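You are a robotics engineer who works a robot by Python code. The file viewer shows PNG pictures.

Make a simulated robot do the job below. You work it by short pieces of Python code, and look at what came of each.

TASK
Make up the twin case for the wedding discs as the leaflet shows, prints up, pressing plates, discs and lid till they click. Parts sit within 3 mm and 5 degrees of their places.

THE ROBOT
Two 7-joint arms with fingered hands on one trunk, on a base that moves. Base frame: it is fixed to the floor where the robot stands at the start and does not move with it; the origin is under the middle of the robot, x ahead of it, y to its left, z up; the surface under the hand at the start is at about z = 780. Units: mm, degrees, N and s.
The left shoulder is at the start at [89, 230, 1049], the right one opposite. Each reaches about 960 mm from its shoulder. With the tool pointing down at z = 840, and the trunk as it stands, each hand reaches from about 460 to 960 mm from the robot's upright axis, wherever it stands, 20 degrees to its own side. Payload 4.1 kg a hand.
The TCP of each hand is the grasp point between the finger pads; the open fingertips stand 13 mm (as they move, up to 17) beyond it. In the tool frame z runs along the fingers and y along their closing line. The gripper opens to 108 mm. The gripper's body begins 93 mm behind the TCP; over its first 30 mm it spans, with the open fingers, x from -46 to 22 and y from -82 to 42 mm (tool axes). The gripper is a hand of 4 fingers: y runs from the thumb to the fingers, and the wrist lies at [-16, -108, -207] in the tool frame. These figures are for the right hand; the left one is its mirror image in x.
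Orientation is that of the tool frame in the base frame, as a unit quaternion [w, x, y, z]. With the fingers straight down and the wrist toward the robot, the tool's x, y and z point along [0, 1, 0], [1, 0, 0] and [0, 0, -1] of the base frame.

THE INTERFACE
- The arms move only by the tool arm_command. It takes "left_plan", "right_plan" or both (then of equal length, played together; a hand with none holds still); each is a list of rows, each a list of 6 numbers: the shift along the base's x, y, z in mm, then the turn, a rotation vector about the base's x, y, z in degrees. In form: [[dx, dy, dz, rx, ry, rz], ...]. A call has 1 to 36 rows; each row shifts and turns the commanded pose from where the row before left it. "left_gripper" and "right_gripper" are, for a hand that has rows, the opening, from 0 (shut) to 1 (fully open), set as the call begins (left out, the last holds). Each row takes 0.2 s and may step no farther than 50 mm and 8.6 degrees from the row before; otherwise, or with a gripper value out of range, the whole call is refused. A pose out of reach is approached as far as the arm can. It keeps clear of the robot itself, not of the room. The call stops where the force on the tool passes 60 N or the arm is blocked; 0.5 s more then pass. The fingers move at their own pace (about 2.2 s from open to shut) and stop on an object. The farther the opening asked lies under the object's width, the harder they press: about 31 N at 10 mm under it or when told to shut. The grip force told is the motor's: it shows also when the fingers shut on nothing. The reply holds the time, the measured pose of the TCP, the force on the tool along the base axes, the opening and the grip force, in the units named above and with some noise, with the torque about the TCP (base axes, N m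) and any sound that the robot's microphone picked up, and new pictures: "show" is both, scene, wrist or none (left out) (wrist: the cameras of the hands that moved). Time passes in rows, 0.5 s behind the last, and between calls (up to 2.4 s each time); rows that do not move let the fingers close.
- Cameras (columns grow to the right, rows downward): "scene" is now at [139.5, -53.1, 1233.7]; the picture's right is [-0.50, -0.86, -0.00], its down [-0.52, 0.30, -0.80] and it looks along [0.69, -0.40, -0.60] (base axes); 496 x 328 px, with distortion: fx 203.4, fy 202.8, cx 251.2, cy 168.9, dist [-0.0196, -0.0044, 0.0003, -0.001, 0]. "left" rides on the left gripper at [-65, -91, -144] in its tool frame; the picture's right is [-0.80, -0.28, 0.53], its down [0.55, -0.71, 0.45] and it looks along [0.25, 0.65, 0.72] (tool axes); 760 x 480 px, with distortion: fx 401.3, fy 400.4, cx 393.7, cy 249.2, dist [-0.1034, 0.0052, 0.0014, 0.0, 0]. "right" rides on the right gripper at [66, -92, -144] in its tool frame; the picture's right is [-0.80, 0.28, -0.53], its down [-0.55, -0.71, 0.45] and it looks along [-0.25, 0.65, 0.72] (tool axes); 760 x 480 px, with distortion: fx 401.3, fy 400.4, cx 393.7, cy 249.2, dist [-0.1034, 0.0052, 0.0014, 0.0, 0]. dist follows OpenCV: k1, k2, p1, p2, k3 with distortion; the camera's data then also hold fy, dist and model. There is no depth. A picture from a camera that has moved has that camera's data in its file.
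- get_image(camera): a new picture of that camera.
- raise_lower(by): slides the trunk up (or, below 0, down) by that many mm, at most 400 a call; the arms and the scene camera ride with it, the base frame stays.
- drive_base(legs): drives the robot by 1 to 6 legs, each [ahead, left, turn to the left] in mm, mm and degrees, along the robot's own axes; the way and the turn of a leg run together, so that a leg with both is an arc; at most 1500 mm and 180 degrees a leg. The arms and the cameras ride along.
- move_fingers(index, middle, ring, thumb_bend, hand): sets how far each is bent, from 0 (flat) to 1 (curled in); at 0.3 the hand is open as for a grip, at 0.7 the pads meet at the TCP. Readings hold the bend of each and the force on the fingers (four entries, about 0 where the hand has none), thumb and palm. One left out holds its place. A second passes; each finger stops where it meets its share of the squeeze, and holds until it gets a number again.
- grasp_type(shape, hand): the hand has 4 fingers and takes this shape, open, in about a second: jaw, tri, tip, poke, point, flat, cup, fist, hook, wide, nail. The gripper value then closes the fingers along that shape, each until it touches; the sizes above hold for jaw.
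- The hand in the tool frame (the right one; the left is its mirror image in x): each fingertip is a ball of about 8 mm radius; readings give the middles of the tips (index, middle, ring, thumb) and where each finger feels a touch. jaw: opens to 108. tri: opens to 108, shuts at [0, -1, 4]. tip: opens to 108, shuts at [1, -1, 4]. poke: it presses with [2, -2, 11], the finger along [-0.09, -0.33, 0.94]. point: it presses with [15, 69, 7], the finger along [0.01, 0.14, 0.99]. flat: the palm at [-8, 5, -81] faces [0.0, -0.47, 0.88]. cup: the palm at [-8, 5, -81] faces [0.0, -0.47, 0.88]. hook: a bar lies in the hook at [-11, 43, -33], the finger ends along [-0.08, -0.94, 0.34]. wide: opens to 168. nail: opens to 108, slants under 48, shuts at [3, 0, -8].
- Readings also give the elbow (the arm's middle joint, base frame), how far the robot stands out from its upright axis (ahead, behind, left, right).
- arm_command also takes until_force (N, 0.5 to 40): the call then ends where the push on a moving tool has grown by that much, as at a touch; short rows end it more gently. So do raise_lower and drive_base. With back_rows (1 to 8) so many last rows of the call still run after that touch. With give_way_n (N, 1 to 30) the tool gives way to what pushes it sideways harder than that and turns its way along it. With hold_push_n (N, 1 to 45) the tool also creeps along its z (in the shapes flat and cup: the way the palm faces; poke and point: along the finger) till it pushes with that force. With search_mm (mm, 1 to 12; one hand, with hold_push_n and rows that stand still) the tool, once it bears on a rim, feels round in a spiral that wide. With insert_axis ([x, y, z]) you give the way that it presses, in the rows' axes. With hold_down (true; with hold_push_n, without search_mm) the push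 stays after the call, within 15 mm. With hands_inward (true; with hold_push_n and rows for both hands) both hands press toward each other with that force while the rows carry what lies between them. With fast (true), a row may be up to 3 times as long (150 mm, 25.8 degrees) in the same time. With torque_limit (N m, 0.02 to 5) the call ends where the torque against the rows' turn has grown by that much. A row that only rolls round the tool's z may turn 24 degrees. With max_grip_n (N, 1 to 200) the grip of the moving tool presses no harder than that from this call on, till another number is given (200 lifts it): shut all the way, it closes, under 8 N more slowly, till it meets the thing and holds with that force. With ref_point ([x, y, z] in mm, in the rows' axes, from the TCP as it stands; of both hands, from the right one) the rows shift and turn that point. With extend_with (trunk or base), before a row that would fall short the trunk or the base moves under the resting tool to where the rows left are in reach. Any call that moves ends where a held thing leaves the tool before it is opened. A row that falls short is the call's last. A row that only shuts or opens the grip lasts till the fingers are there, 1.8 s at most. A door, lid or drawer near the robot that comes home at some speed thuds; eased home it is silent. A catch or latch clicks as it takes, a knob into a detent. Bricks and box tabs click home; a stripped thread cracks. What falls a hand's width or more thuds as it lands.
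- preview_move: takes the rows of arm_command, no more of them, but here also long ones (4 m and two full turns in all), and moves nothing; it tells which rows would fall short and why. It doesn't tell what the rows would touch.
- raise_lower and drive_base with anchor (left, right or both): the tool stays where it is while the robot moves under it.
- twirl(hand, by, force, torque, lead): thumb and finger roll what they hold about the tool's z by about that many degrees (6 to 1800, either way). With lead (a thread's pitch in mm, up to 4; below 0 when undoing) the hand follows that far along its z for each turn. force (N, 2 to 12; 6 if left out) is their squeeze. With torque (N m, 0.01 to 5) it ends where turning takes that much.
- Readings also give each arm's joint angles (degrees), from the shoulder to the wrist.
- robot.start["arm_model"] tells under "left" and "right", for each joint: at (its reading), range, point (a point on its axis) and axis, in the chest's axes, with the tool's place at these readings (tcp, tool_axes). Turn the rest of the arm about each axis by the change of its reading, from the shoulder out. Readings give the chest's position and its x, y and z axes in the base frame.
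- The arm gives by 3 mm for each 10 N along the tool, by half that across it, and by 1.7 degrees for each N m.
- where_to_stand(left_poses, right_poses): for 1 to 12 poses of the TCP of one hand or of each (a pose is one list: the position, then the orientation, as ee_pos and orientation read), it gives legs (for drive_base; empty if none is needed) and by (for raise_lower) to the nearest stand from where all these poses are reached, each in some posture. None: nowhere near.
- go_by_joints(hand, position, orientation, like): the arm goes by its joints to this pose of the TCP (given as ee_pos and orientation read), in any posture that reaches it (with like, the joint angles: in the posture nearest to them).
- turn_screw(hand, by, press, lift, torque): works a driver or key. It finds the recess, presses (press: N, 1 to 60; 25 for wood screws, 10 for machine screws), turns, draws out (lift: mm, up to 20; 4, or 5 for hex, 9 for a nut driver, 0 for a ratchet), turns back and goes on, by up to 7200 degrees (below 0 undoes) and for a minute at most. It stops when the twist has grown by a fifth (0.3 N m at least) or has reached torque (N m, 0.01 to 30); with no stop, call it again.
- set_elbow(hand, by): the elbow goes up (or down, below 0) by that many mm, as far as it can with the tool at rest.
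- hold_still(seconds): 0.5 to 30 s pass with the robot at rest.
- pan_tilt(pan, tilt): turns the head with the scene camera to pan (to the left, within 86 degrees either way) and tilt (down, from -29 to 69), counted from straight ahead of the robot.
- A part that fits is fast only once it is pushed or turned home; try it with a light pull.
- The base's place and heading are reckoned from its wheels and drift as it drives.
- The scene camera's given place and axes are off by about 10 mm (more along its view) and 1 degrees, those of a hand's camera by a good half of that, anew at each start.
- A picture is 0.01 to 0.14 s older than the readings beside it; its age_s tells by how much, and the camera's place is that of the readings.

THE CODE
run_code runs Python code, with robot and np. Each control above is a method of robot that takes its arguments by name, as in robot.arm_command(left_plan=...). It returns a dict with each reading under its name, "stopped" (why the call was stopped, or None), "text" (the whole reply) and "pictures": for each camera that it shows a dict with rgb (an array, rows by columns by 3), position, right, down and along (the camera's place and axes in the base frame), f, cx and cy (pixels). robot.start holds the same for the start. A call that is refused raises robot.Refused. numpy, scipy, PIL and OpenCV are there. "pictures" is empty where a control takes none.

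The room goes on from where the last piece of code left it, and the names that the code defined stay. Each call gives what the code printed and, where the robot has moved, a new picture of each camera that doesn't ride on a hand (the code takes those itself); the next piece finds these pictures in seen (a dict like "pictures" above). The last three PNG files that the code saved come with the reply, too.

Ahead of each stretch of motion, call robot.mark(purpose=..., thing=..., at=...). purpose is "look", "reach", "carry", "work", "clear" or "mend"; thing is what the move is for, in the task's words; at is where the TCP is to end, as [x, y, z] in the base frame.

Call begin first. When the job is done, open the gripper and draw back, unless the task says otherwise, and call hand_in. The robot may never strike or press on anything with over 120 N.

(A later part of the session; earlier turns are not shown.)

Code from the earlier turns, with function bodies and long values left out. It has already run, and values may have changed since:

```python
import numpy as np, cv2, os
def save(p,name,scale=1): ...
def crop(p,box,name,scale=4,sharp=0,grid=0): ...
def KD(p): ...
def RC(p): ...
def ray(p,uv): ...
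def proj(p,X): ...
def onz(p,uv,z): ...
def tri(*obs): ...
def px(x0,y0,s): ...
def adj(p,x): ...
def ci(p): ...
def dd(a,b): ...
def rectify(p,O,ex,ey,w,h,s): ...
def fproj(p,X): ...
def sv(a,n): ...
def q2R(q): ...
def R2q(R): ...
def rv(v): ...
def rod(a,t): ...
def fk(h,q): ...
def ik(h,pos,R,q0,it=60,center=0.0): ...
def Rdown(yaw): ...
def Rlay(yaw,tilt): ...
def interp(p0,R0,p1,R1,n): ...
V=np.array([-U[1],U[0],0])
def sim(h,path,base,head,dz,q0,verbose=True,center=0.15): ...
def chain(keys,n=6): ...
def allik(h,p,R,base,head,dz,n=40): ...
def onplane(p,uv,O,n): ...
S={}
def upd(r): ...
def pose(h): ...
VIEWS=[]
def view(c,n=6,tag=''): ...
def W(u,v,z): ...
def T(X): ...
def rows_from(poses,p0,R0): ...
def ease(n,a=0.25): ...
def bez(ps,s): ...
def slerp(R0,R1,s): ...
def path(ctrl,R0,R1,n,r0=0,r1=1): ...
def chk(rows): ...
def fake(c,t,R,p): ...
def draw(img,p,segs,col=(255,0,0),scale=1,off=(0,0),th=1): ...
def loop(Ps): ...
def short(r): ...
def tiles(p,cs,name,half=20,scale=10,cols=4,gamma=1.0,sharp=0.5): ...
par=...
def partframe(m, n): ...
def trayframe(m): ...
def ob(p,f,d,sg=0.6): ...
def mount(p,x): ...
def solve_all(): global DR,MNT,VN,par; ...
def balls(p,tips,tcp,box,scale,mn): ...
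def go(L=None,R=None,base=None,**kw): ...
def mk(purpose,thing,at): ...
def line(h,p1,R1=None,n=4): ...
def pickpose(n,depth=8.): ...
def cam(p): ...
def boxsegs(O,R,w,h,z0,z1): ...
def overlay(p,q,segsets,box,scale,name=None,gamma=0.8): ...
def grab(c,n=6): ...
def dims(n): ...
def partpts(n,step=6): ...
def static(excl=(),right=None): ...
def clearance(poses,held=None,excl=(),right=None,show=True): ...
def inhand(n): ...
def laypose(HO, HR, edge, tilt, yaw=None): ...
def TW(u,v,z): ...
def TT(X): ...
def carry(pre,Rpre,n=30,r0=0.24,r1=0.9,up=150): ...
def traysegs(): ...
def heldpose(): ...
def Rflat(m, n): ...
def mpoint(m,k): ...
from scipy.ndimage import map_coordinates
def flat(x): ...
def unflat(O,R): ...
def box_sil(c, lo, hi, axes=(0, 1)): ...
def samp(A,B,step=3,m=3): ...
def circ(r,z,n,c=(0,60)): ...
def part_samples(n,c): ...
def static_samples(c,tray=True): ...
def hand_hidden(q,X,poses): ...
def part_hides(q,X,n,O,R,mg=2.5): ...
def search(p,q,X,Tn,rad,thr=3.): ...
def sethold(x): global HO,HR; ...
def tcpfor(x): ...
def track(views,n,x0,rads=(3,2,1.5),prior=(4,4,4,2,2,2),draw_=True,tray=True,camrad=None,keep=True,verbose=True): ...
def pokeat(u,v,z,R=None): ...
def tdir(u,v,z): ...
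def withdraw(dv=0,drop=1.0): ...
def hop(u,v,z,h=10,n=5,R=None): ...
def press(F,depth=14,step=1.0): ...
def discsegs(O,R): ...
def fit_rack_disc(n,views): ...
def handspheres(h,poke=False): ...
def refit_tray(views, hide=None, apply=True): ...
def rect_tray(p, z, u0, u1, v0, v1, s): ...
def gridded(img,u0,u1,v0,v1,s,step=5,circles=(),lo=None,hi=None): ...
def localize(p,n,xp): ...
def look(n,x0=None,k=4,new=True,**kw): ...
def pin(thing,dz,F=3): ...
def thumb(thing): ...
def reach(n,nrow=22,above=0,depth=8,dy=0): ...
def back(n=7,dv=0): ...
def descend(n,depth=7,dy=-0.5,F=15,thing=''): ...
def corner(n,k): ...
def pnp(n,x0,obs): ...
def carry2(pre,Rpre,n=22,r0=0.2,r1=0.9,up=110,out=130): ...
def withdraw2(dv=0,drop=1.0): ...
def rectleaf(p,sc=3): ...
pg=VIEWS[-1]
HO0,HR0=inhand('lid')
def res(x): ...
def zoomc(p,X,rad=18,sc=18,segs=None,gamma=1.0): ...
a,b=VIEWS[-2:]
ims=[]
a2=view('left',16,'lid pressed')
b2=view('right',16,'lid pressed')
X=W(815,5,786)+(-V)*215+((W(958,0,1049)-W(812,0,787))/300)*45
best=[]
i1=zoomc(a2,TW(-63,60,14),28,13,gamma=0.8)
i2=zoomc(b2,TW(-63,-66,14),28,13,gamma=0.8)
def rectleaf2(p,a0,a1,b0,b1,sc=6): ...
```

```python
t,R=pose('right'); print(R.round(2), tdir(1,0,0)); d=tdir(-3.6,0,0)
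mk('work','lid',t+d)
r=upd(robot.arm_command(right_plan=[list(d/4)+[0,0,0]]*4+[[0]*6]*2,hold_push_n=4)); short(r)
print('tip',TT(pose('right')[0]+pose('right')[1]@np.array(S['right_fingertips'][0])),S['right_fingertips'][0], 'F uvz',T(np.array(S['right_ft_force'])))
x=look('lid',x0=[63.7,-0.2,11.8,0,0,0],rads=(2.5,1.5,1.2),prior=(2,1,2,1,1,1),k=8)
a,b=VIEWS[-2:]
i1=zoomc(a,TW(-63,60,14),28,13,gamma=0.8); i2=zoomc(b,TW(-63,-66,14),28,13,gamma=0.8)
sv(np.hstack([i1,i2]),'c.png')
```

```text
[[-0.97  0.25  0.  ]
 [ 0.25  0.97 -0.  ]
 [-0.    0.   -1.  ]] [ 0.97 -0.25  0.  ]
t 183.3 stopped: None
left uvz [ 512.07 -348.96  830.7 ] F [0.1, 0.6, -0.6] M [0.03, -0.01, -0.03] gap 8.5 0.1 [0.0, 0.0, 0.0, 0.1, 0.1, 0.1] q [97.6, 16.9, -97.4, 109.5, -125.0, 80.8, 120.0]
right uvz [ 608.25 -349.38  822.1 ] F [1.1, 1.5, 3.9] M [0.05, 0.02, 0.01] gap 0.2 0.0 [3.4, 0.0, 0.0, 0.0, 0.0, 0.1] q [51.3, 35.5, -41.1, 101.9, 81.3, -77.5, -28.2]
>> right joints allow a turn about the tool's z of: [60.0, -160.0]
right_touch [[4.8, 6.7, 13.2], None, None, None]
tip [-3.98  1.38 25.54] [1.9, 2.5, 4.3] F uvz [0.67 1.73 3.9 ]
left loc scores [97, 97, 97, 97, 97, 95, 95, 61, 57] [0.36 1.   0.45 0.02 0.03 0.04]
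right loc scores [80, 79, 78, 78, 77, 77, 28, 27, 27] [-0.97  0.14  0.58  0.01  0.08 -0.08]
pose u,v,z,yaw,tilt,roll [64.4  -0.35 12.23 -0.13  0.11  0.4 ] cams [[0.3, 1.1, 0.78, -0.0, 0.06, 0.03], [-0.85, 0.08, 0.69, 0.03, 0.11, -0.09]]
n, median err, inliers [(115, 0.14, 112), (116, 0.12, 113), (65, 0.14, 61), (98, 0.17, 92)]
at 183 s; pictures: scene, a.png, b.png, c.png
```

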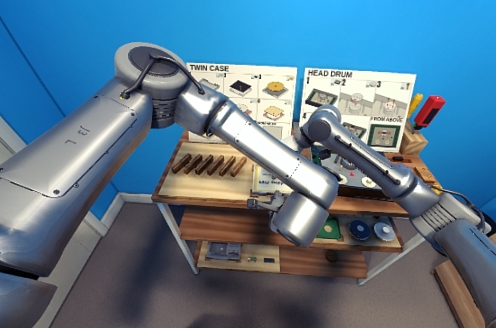

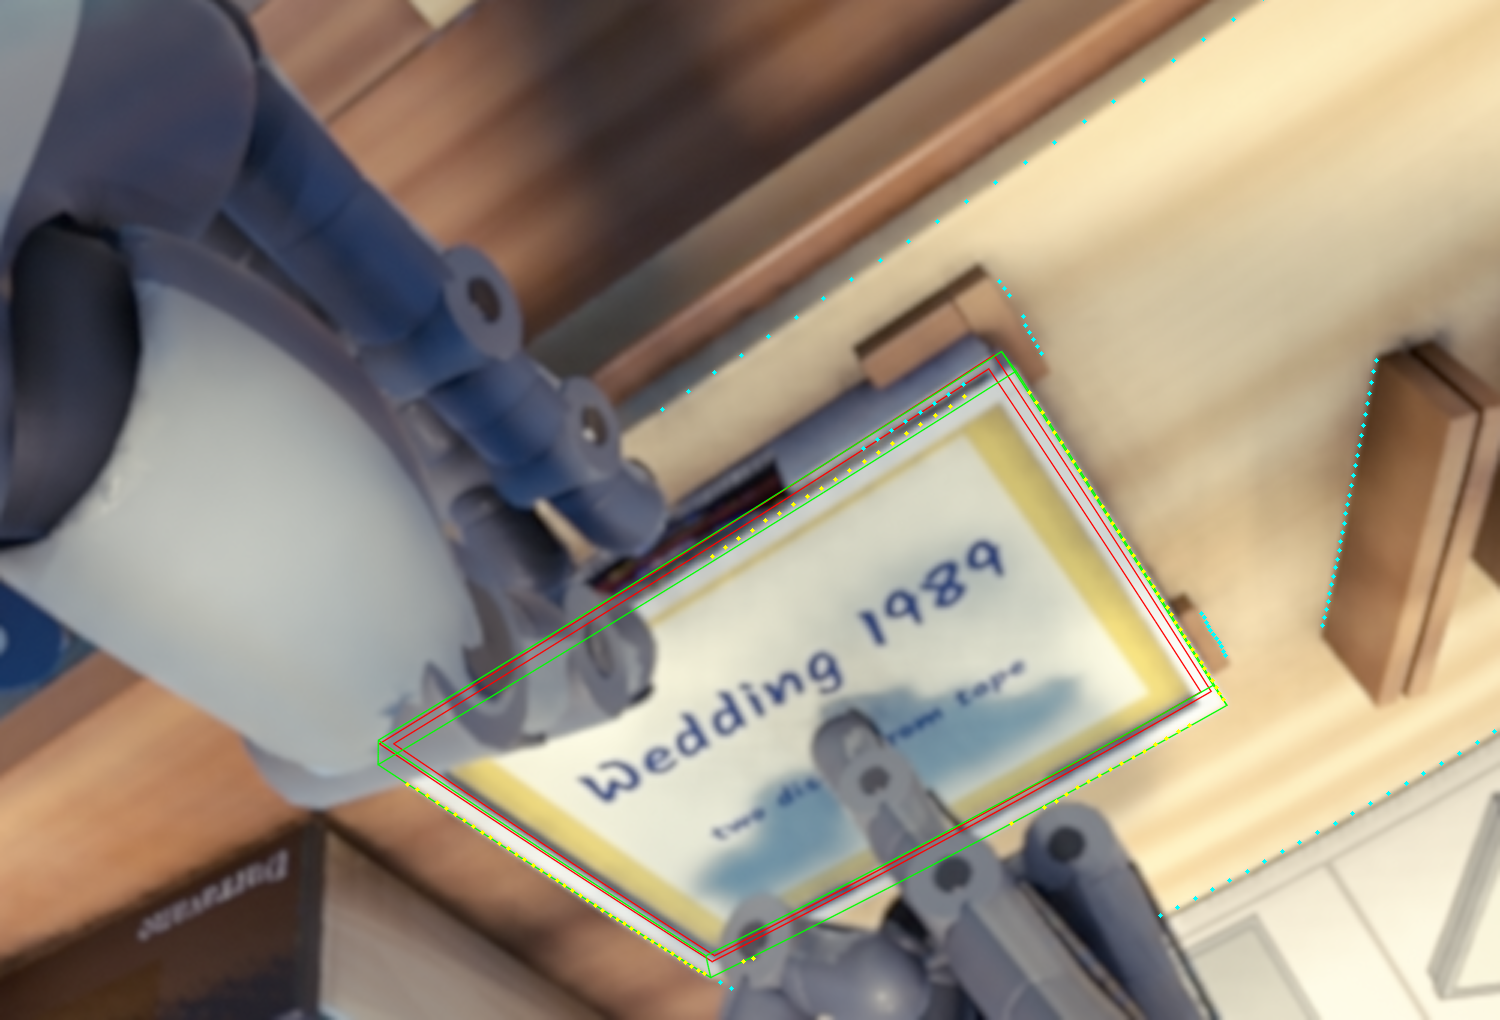

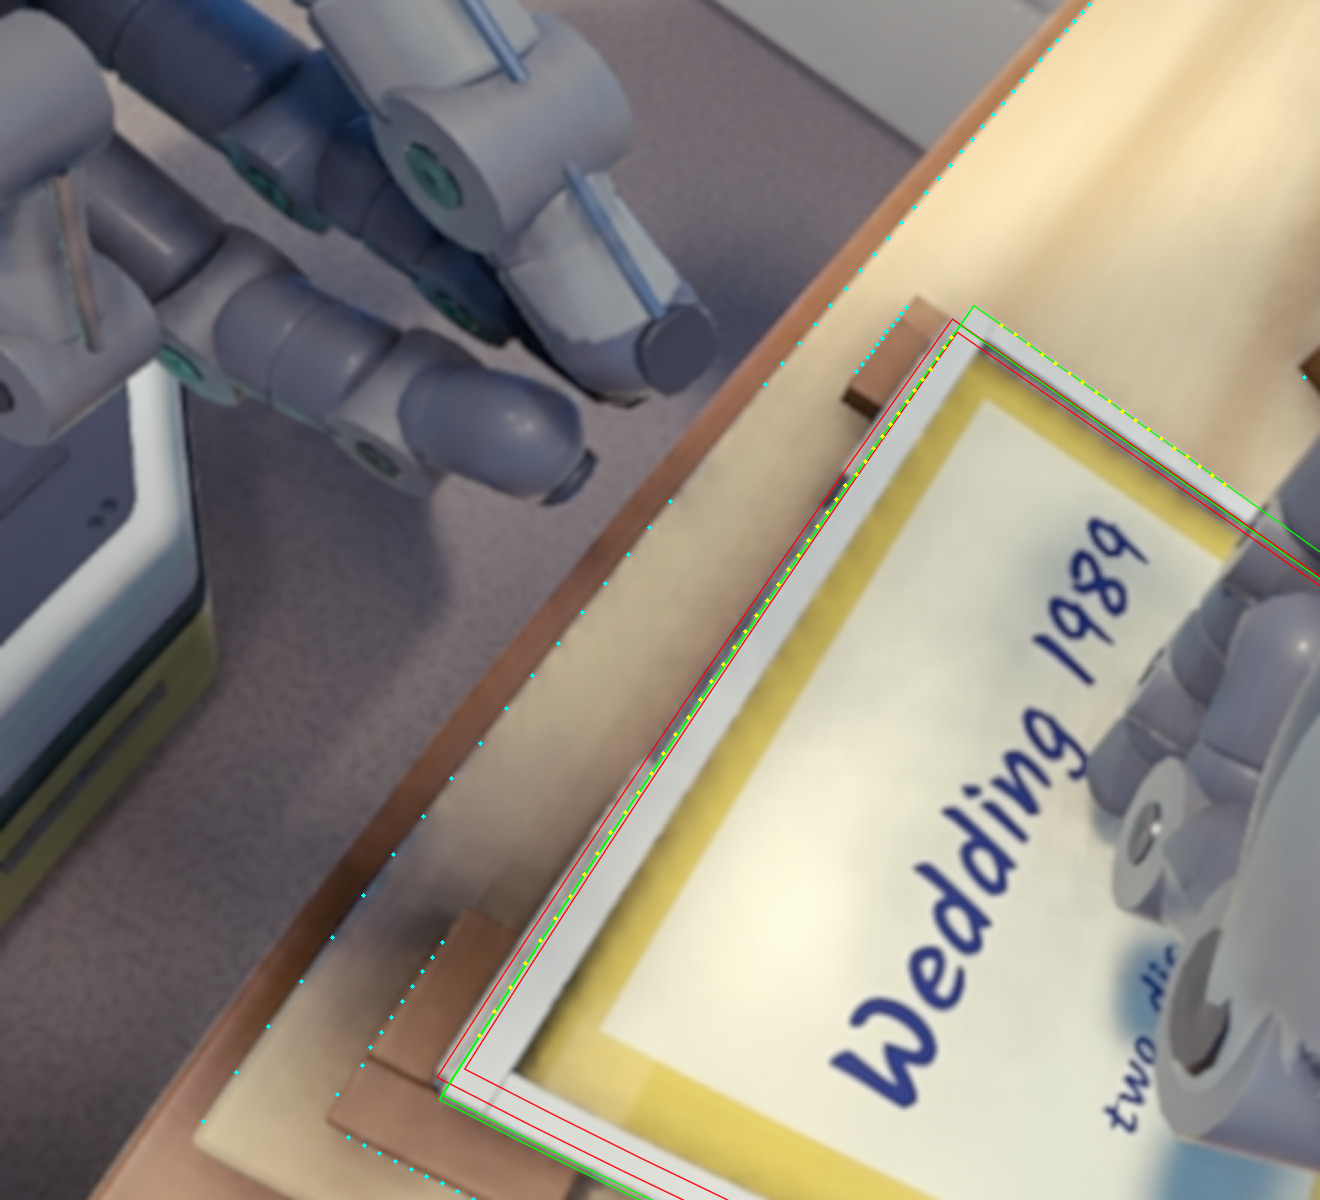

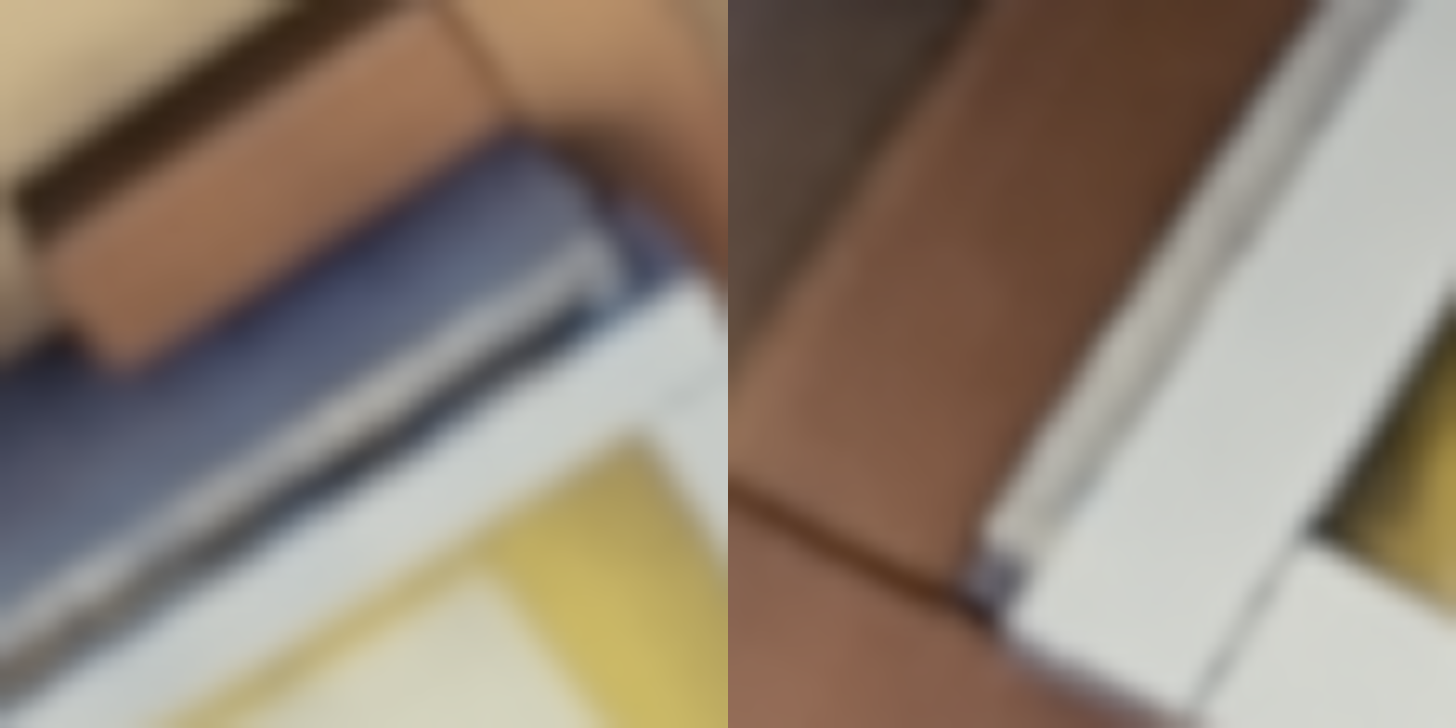

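```python
import matplotlib
matplotlib.use('Agg')
import matplotlib.pyplot as plt
def prof(p,v0,v1,axis,rng_,fixed):
    q=p['fit']; s=np.arange(rng_[0],rng_[1],0.05); out=[]
    for v in np.linspace(v0,v1,40):
        X=np.array([TW(u,v,fixed) if axis=='u' else TW(fixed,v,u) for u in s]); uv=fproj(q,X)
        out.append(np.stack([map_coordinates(np.asarray(p['rgb'],np.float32)[...,c],[uv[:,1],uv[:,0]],order=3,mode='nearest') for c in range(3)],-1))
    return s,np.mean(out,0)
fig,ax=plt.subplots(3,1,figsize=(14,13))
for k,(p,v0,v1) in enumerate([(a,45,65),(b,-64,-38),(b,38,64)]):
    s,pr_=prof(p,v0,v1,'u',(-80,-45),14.66)
    for c,col in enumerate('rgb'): ax[k].plot(s,pr_[:,c],col)
    ax[k].set_xticks(np.arange(-80,-44,1)); ax[k].grid(); ax[k].set_title(str((p['cam'],TT(p['fit']['position']).round())))
plt.tight_layout(); plt.savefig('a.png'); plt.close()
```

```text
Traceback (most recent call last):
  File "code100", line 2, in <module>
    import matplotlib
ModuleNotFoundError: No module named 'matplotlib'
at 183 s; pictures: none, as the robot has not moved
```

```python
def prof(p,v0,v1,rng_,z,swap=False):
    q=p['fit']; s=np.arange(rng_[0],rng_[1],0.05); out=[]; img=np.asarray(p['rgb'],np.float32)
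    vs=np.linspace(v0,v1,40); O0,R0=trayframe(par)
    A,B=np.meshgrid(s,vs); Xl=np.stack([B,A,np.full(A.shape,z)] if swap else [A,B,np.full(A.shape,z)],-1).reshape(-1,3)
    uv=fproj(q,O0+Xl@R0.T)
    return s,np.stack([map_coordinates(img[...,c],[uv[:,1],uv[:,0]],order=3,mode='nearest') for c in range(3)],-1).reshape(A.shape+(3,)).mean(0)
def plot(s,y,title,Wd=1400,Hh=330):
    im=np.full((Hh,Wd,3),255,np.uint8); X=lambda u:int((u-s[0])/(s[-1]-s[0])*(Wd-1))
    for u in np.arange(np.ceil(s[0]),s[-1]):
        cv2.line(im,(X(u),0),(X(u),Hh),(220,220,220),1); cv2.putText(im,'%d'%u,(X(u)-12,Hh-4),0,0.4,(0,0,0),1)
    im[:25]=cv2.resize(y[None].astype(np.float32),(Wd,25)).clip(0,255)
    for c,col in enumerate([(255,0,0),(0,160,0),(0,0,255)]):
        cv2.polylines(im,[np.array([[X(u),Hh-20-int(v*1.1)] for u,v in zip(s,y[:,c])],np.int32)],False,col,1,cv2.LINE_AA)
    cv2.putText(im,title,(5,45),0,0.6,(0,0,0),1); return im
ims=[]
for p,v0,v1 in [(a,48,62),(a,33,41),(b,-64,-42),(b,42,62)]:
    s,y=prof(p,v0,v1,(-80,-42),14.66); ims.append(plot(s,y,str((p['cam'],v0,TT(p['fit']['position']).round().tolist()))))
sv(np.vstack(ims),'a.png')
```

```text
at 183 s; pictures: a.png
```

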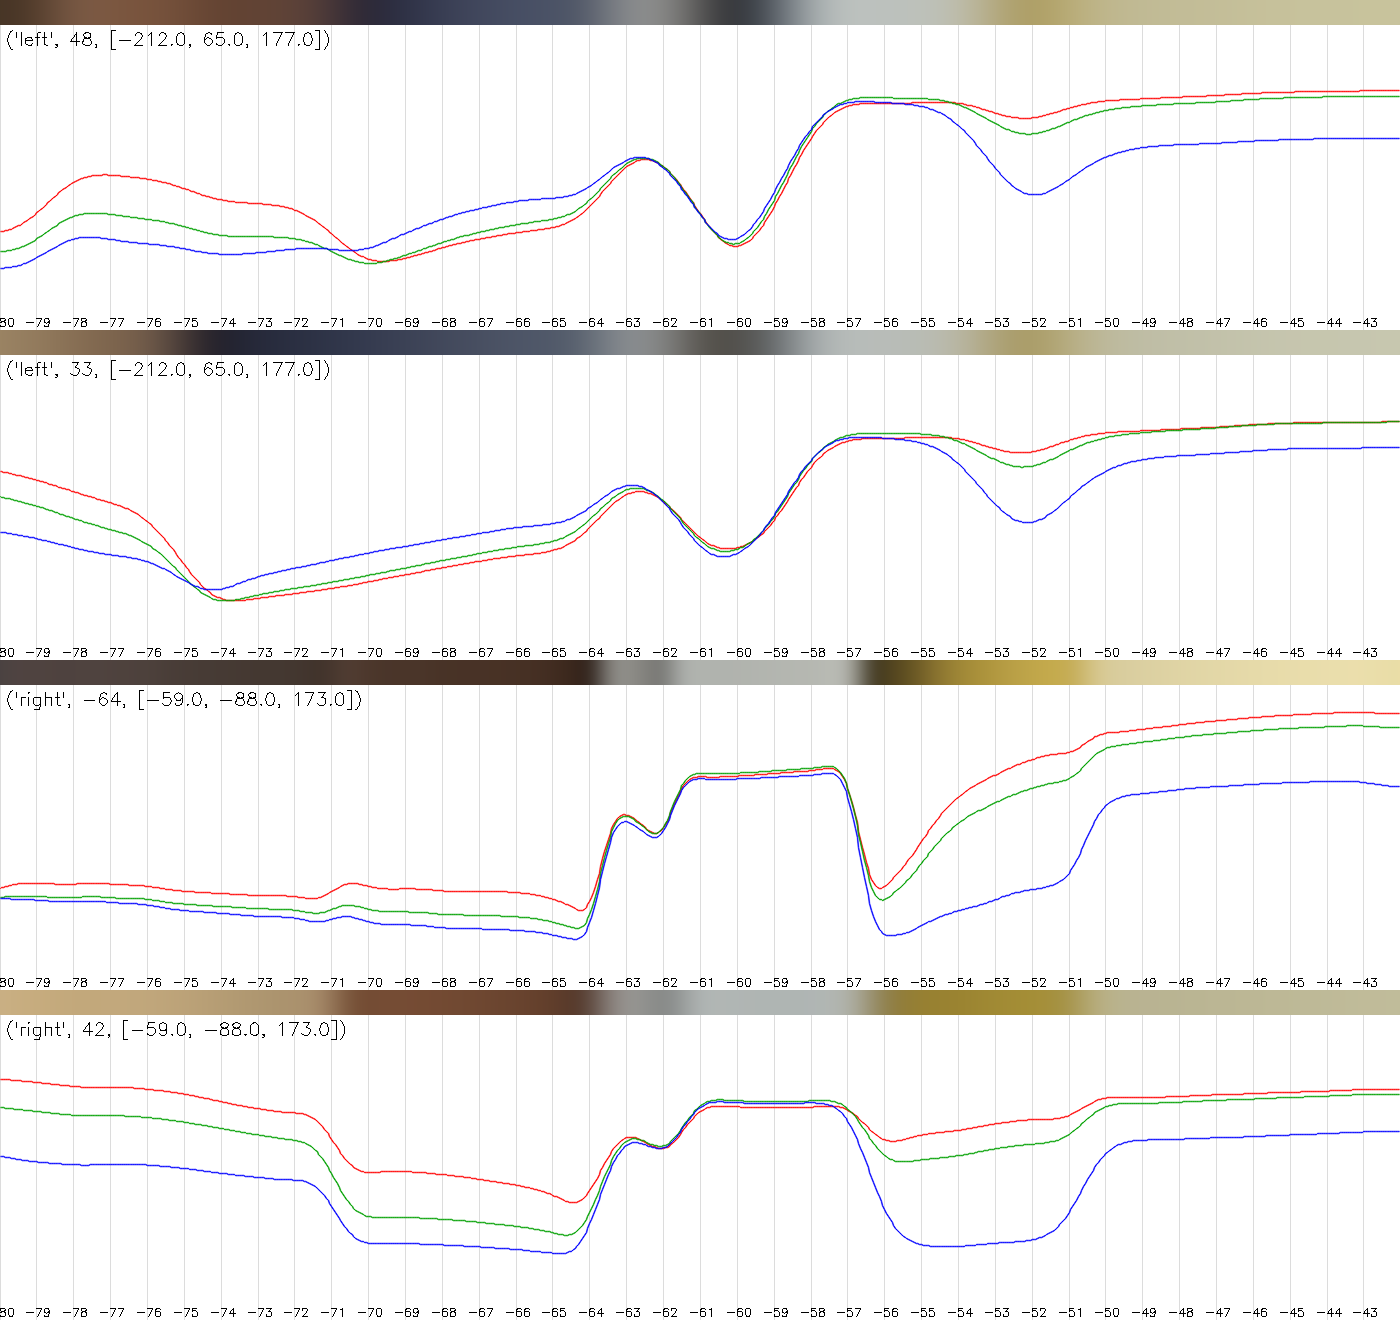

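```python
for i,p in enumerate(VIEWS):
    if p['cam']!='scene' and i>=10 and i<88: print(i,p['cam'],p['tag'],TT(p['tcp'][0]).round(1),'fit' in p)
# lid thickness from the gripped view
t,Rt=pg['tcp']; Og=t+Rt@np.array([0.04,5.45,120.81]); Rg_=Rt@HR0@rv([0,0.21,-0.3]); q=cam(pg); img=np.asarray(pg['rgb'],np.float32)
def prof2(img,q,O,R,f,s,ts):
    A,B=np.meshgrid(s,ts); Xl=f(A.ravel(),B.ravel()); uv=fproj(q,O+Xl@R.T)
    return np.stack([map_coordinates(img[...,c],[uv[:,1],uv[:,0]],order=3,mode='nearest') for c in range(3)],-1).reshape(A.shape+(3,)).mean(0)
s=np.arange(-6,18,0.05); h=par['LH']+1.8
ims=[plot(s,prof2(img,q,Og,Rg_,lambda A,B:np.c_[B,np.full(len(A),h),A],s,np.linspace(x0,x1,30)),'near edge x %s'%x0) for x0,x1 in [(-66,-62),(10,28),(55,66)]]
sv(np.vstack(ims),'a.png')
```

```text
10 left blackpre [-63.  -0.  52.] True
11 right blackpre [ 84.4 -35.4  87.5] True
12 left black [-57.4  -3.2  41.2] True
13 right black [ 84.3 -35.3  87.5] True
14 left black [-57.2  -2.3  31.9] True
15 right black [ 84.2 -34.9  87.5] True
17 left black [-54.1  -2.5  35.1] True
18 right black [ 84.4 -35.3  87.5] True
19 left black [-51.   -1.4  36. ] True
20 right black [53.9  2.7 23.9] True
21 left black [-50.1  -1.5  35.7] True
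22 right black [54.3  2.2 19.2] True
23 left black [-94.5  -0.6  32.9] True
24 right black [53.   2.3 17.2] True
25 left atydisc [ 50.2 289.  115.3] False
26 right hover black in [ 86.2 -36.9  85.5] True
27 left ydisc gripped [ 50.2 290.1 113.4] False
28 left ydisc [-52.2  -2.8  43.6] True
29 right ydisc [ 86.  -35.5  83.9] True
30 left ydisc [-50.5  -5.8  34.2] True
31 right ydisc [49.4 -2.3 27.2] True
32 left ydisc [-50.9  -5.6  34.3] True
33 right ydisc [50.4 -4.2 21.2] True
34 left ydisc [-95.5  -5.1  31.5] True
35 right ydisc [51.7 -5.5 15.6] True
36 left overred [ 50.9 169.7 132.4] False
37 right hover ydisc in [ 86.2 -33.7  87.9] False
38 left red gripped [ 51.9 166.1 117.9] False
39 left red [-59.6  -0.5  46.6] True
40 right red [ 86.1 -34.2  87.9] True
41 left red [-59.1  -2.1  45. ] True
42 right red [ 86.3 -34.   87.9] True
43 left red [-56.8  -1.4  34. ] True
44 right red [ 86.2 -34.1  87.8] True
45 left red [-54.1  -2.2  35.7] True
46 right red [51.2 -1.8 27. ] True
47 left red [-50.9  -1.4  36.2] True
48 right red [51.8 -1.7 24.3] True
49 left red [-98.8  -0.2  33.1] True
50 right red [51.5 -4.4 20.1] True
51 left red [-98.7  -0.5  33.4] True
52 right red [ 3.7 -1.4 23. ] True
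53 left atwdisc [ 53.3 129.  114. ] False
54 right hover red in [ 85.3 -61.6  86.8] True
55 left wdisc [-54.7  -1.3  46.1] True
56 right wdisc [ 84.7 -30.1  78.6] True
57 left wdisc [-52.   -0.8  35.9] True
58 right wdisc [50.3  1.5 30.8] True
59 left wdisc [-48.6  -1.3  36.6] True
60 right wdisc [50.4  1.6 31. ] True
61 left wdisc [-51.1  -0.2  37.1] True
62 right wdisc [50.4  1.6 30.9] True
63 left wdisc [-49.8  -2.5  36.1] True
64 right wdisc [50.4  1.6 30.9] True
65 left wdisc [-49.9  -2.3  36.2] True
66 right wdisc [50.1  0.5 25.5] True
67 left wdisc [-95.7  -1.3  35.4] True
68 right wdisc [50.8 -0.8 21.8] True
69 left wdisc [-94.9  -0.5  34. ] True
70 right wdisc [20.2 -4.  22.1] True
71 left wdisc [-95.1  -0.4  34.1] True
72 right wdisc [ 81.8 -35.4  79.7] True
73 left atcard [ 52.9 208.9 115. ] False
74 left card [-56.8  -1.9  50.8] True
75 right card [ 81.  -33.8  81.1] True
76 left card [-52.2  -3.   44. ] True
77 right card [ 81.1 -33.7  81.1] True
78 left card [-50.9  -1.7  40.3] True
79 right card [ 82.4 -33.9  81.4] True
80 left card [-49.1  -1.4  39.9] True
81 right card [49.8  3.1 35.2] True
82 left card [-48.7  -1.4  39.9] True
83 right card [50.7  2.  26.9] True
84 left card [-95.6  -2.4  37.8] True
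85 right card [50.8  0.6 25.6] True
87 left atlid [ 54.  333.4 121.2] False
at 183 s; pictures: a.png
```

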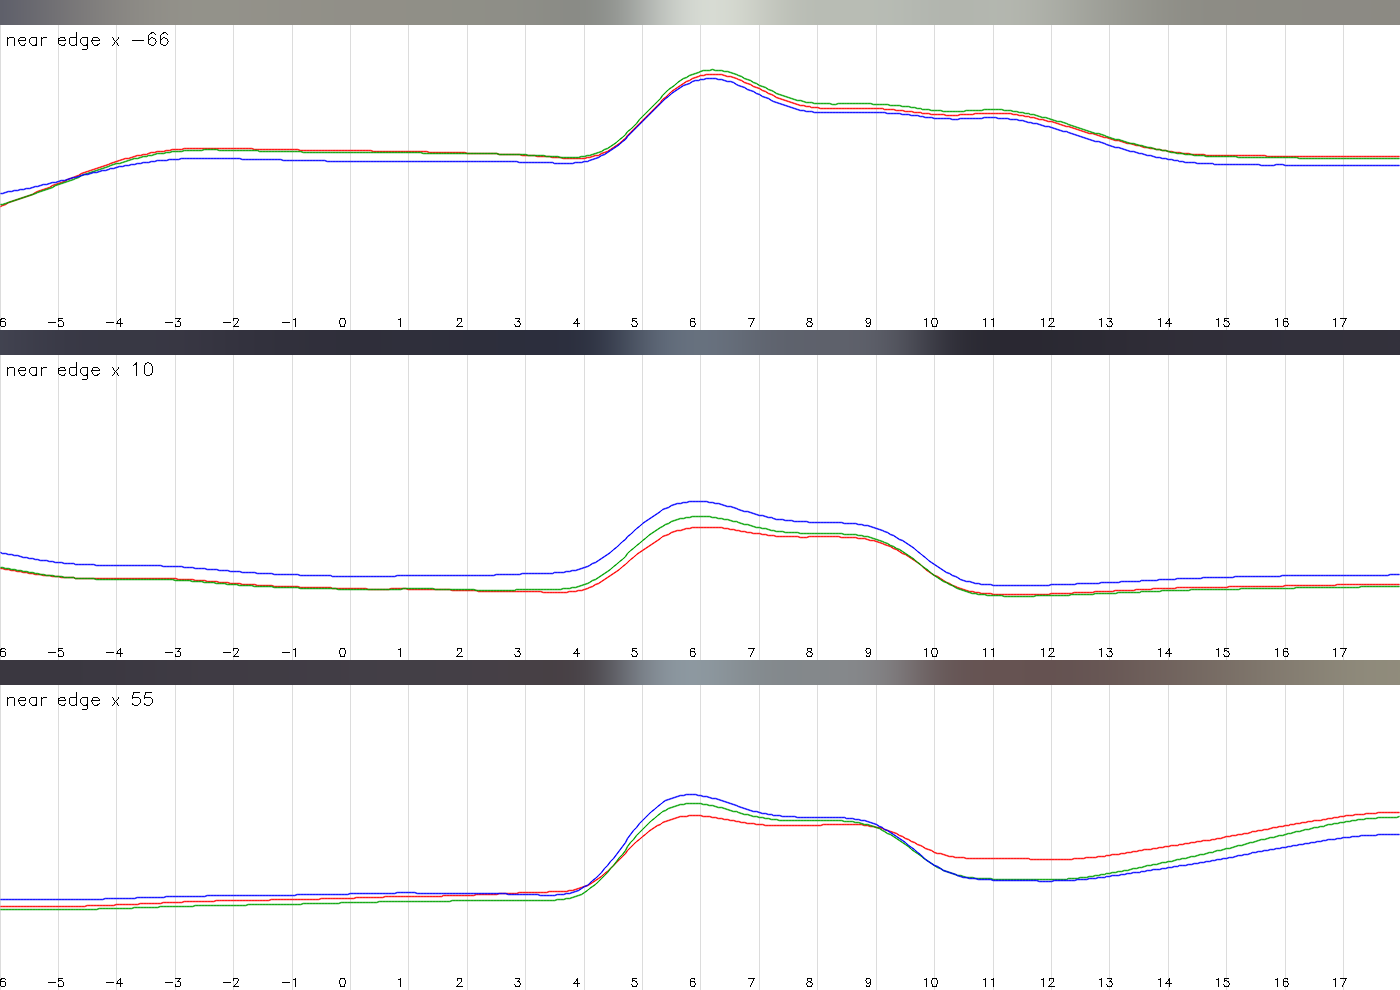

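```python
ims=[]
for k in (49,51,67,69,71):
    ims.append(np.hstack([zoomc(VIEWS[k],TW(-60,35,10),30,5,gamma=0.6),zoomc(VIEWS[k],TW(0,0,12),30,5,gamma=0.6),zoomc(VIEWS[k],TW(58,62,10),30,5,gamma=0.6)]).transpose(1,0,2))
sv(np.hstack(ims),'a.png')
ims=[]
for k in (49,51):
    s,y=prof(VIEWS[k],36,56,(-72,-42),14.66); ims.append(plot(s,y,str((k,'near'))))
for k in (49,51):
    s,y=prof(VIEWS[k],36,56,(42,72),14.66); ims.append(plot(s,y,str((k,'far'))))
sv(np.vstack(ims),'b.png')
```

```text
at 183 s; pictures: a.png, b.png
```

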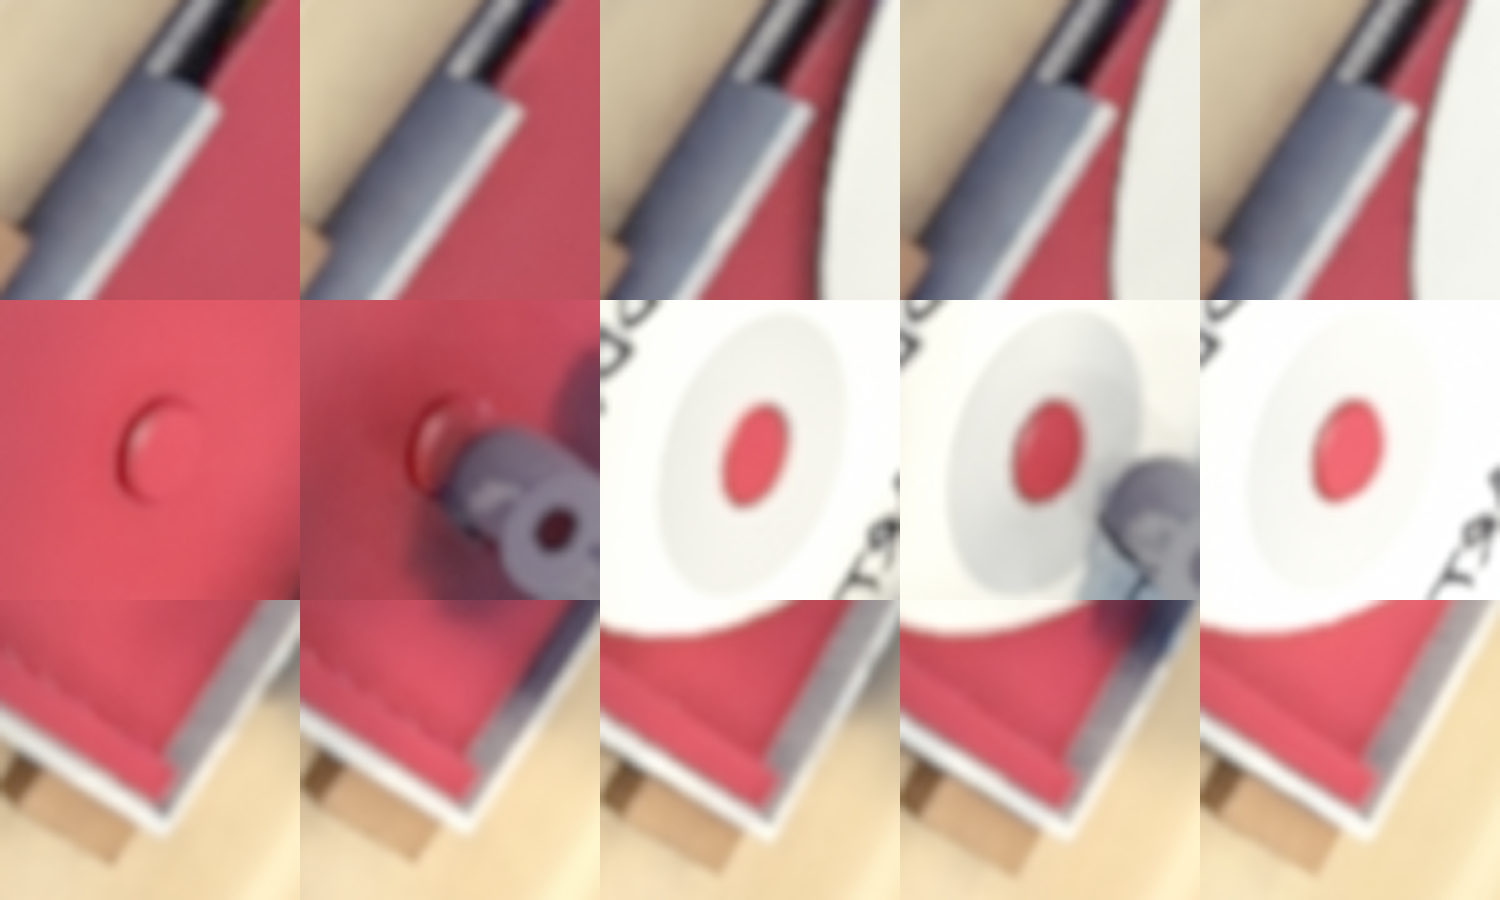

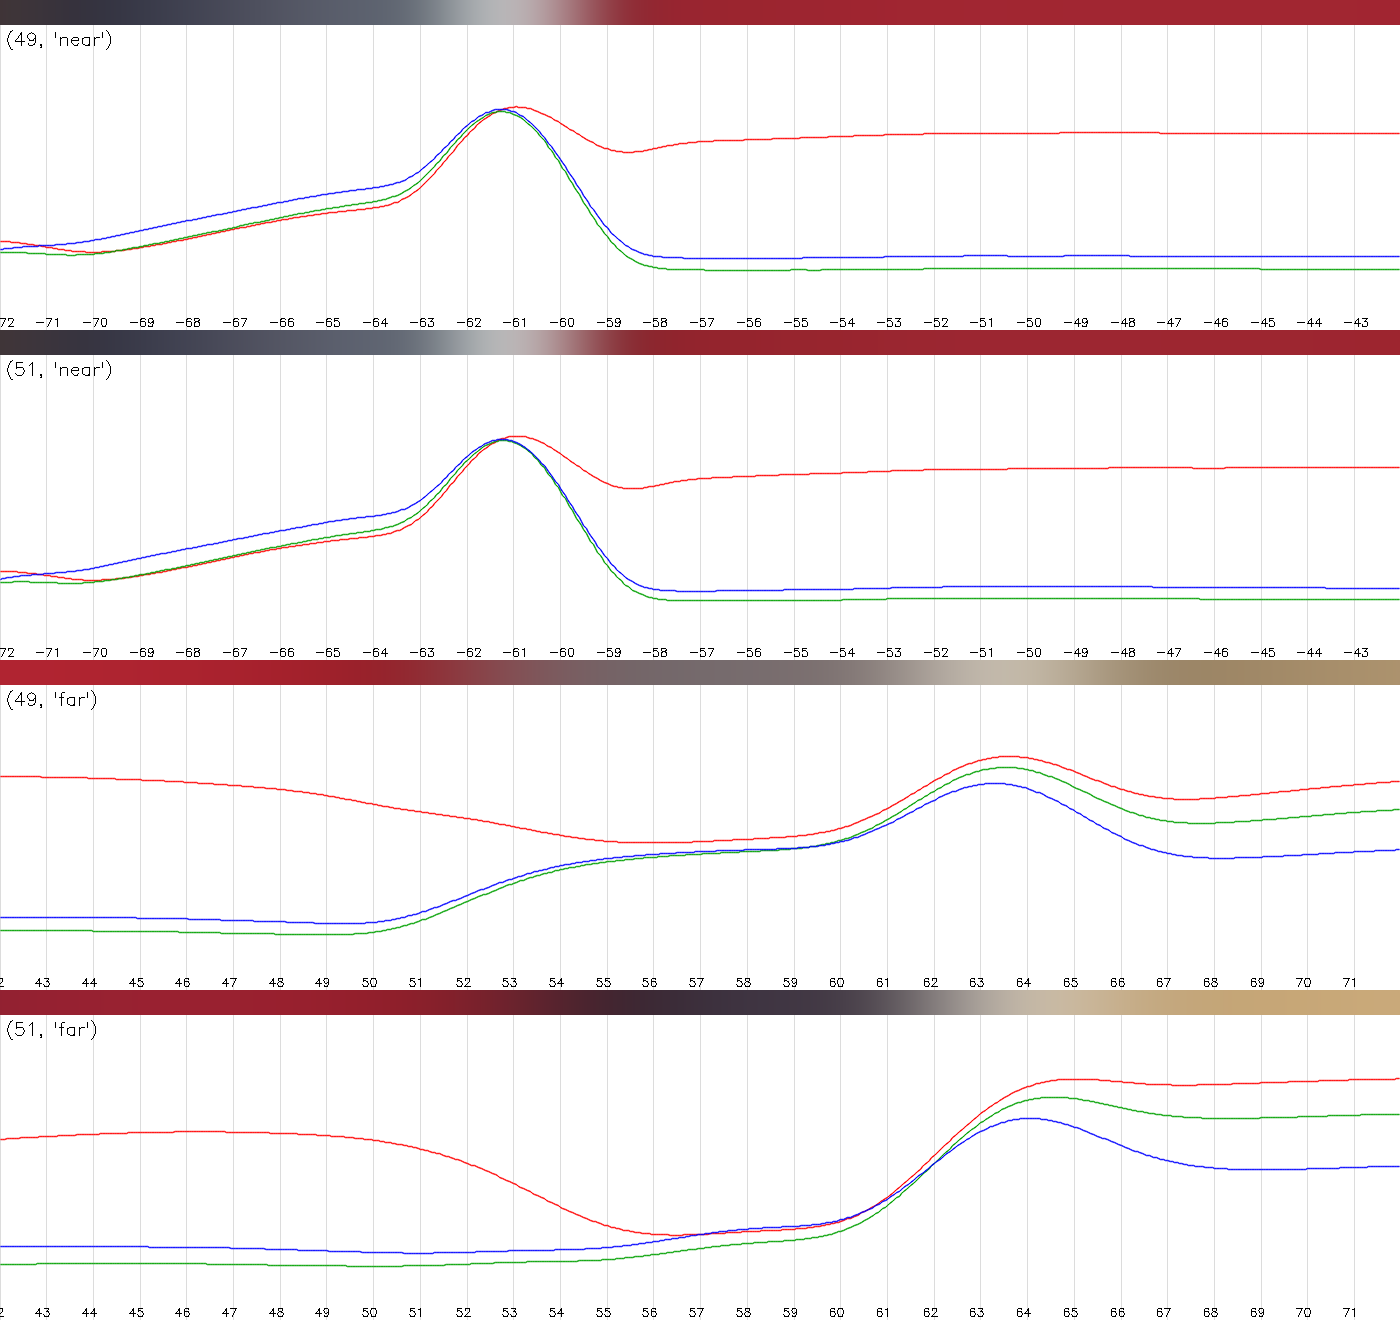

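```python
idx=[i for i,p in enumerate(VIEWS) if i>88 and p['cam']=='left']
print([(i,VIEWS[i]['tag'],TT(VIEWS[i]['tcp'][0]).round(1).tolist()) for i in idx])
sel=idx[-5:]; sel=[sel[0],sel[1],sel[3],sel[4]]
ims=[];ims2=[];ims3=[]
for k in sel:
    s,y=prof(VIEWS[k],42,60,(-72,-44),14.66); ims.append(plot(s,y,str((k,'near'))))
    s,y=prof(VIEWS[k],48,58,(44,80),14.66); ims2.append(plot(s,y,str((k,'far'))))
    s,y=prof(VIEWS[k+1],-62,-44,(-72,-44),14.66); ims3.append(plot(s,y,str((k+1,'near from right cam',TT(VIEWS[k+1]['fit']['position']).round().tolist()))))
sv(np.vstack(ims),'a.png'); sv(np.vstack(ims2),'b.png'); sv(np.vstack(ims3),'c.png')
```

```text
[(90, 'lid gripped', [54.0, 333.5, 121.1]), (91, 'lid', [-52.5, -1.4, 56.1]), (93, 'lid', [-54.8, -3.9, 44.5]), (95, 'lid', [-55.5, 1.9, 40.5]), (97, 'lid', [-53.0, -0.9, 39.6]), (99, 'lid', [-53.3, -0.9, 39.6]), (101, 'lid', [-98.0, -0.5, 38.5]), (103, 'lid', [-98.2, -0.5, 38.0]), (105, 'lid', [-98.4, -0.7, 38.5]), (107, 'lid pressed', [-98.4, -0.7, 38.5]), (109, 'lid', [-98.3, -0.2, 38.4])]
at 183 s; pictures: a.png, b.png, c.png
```

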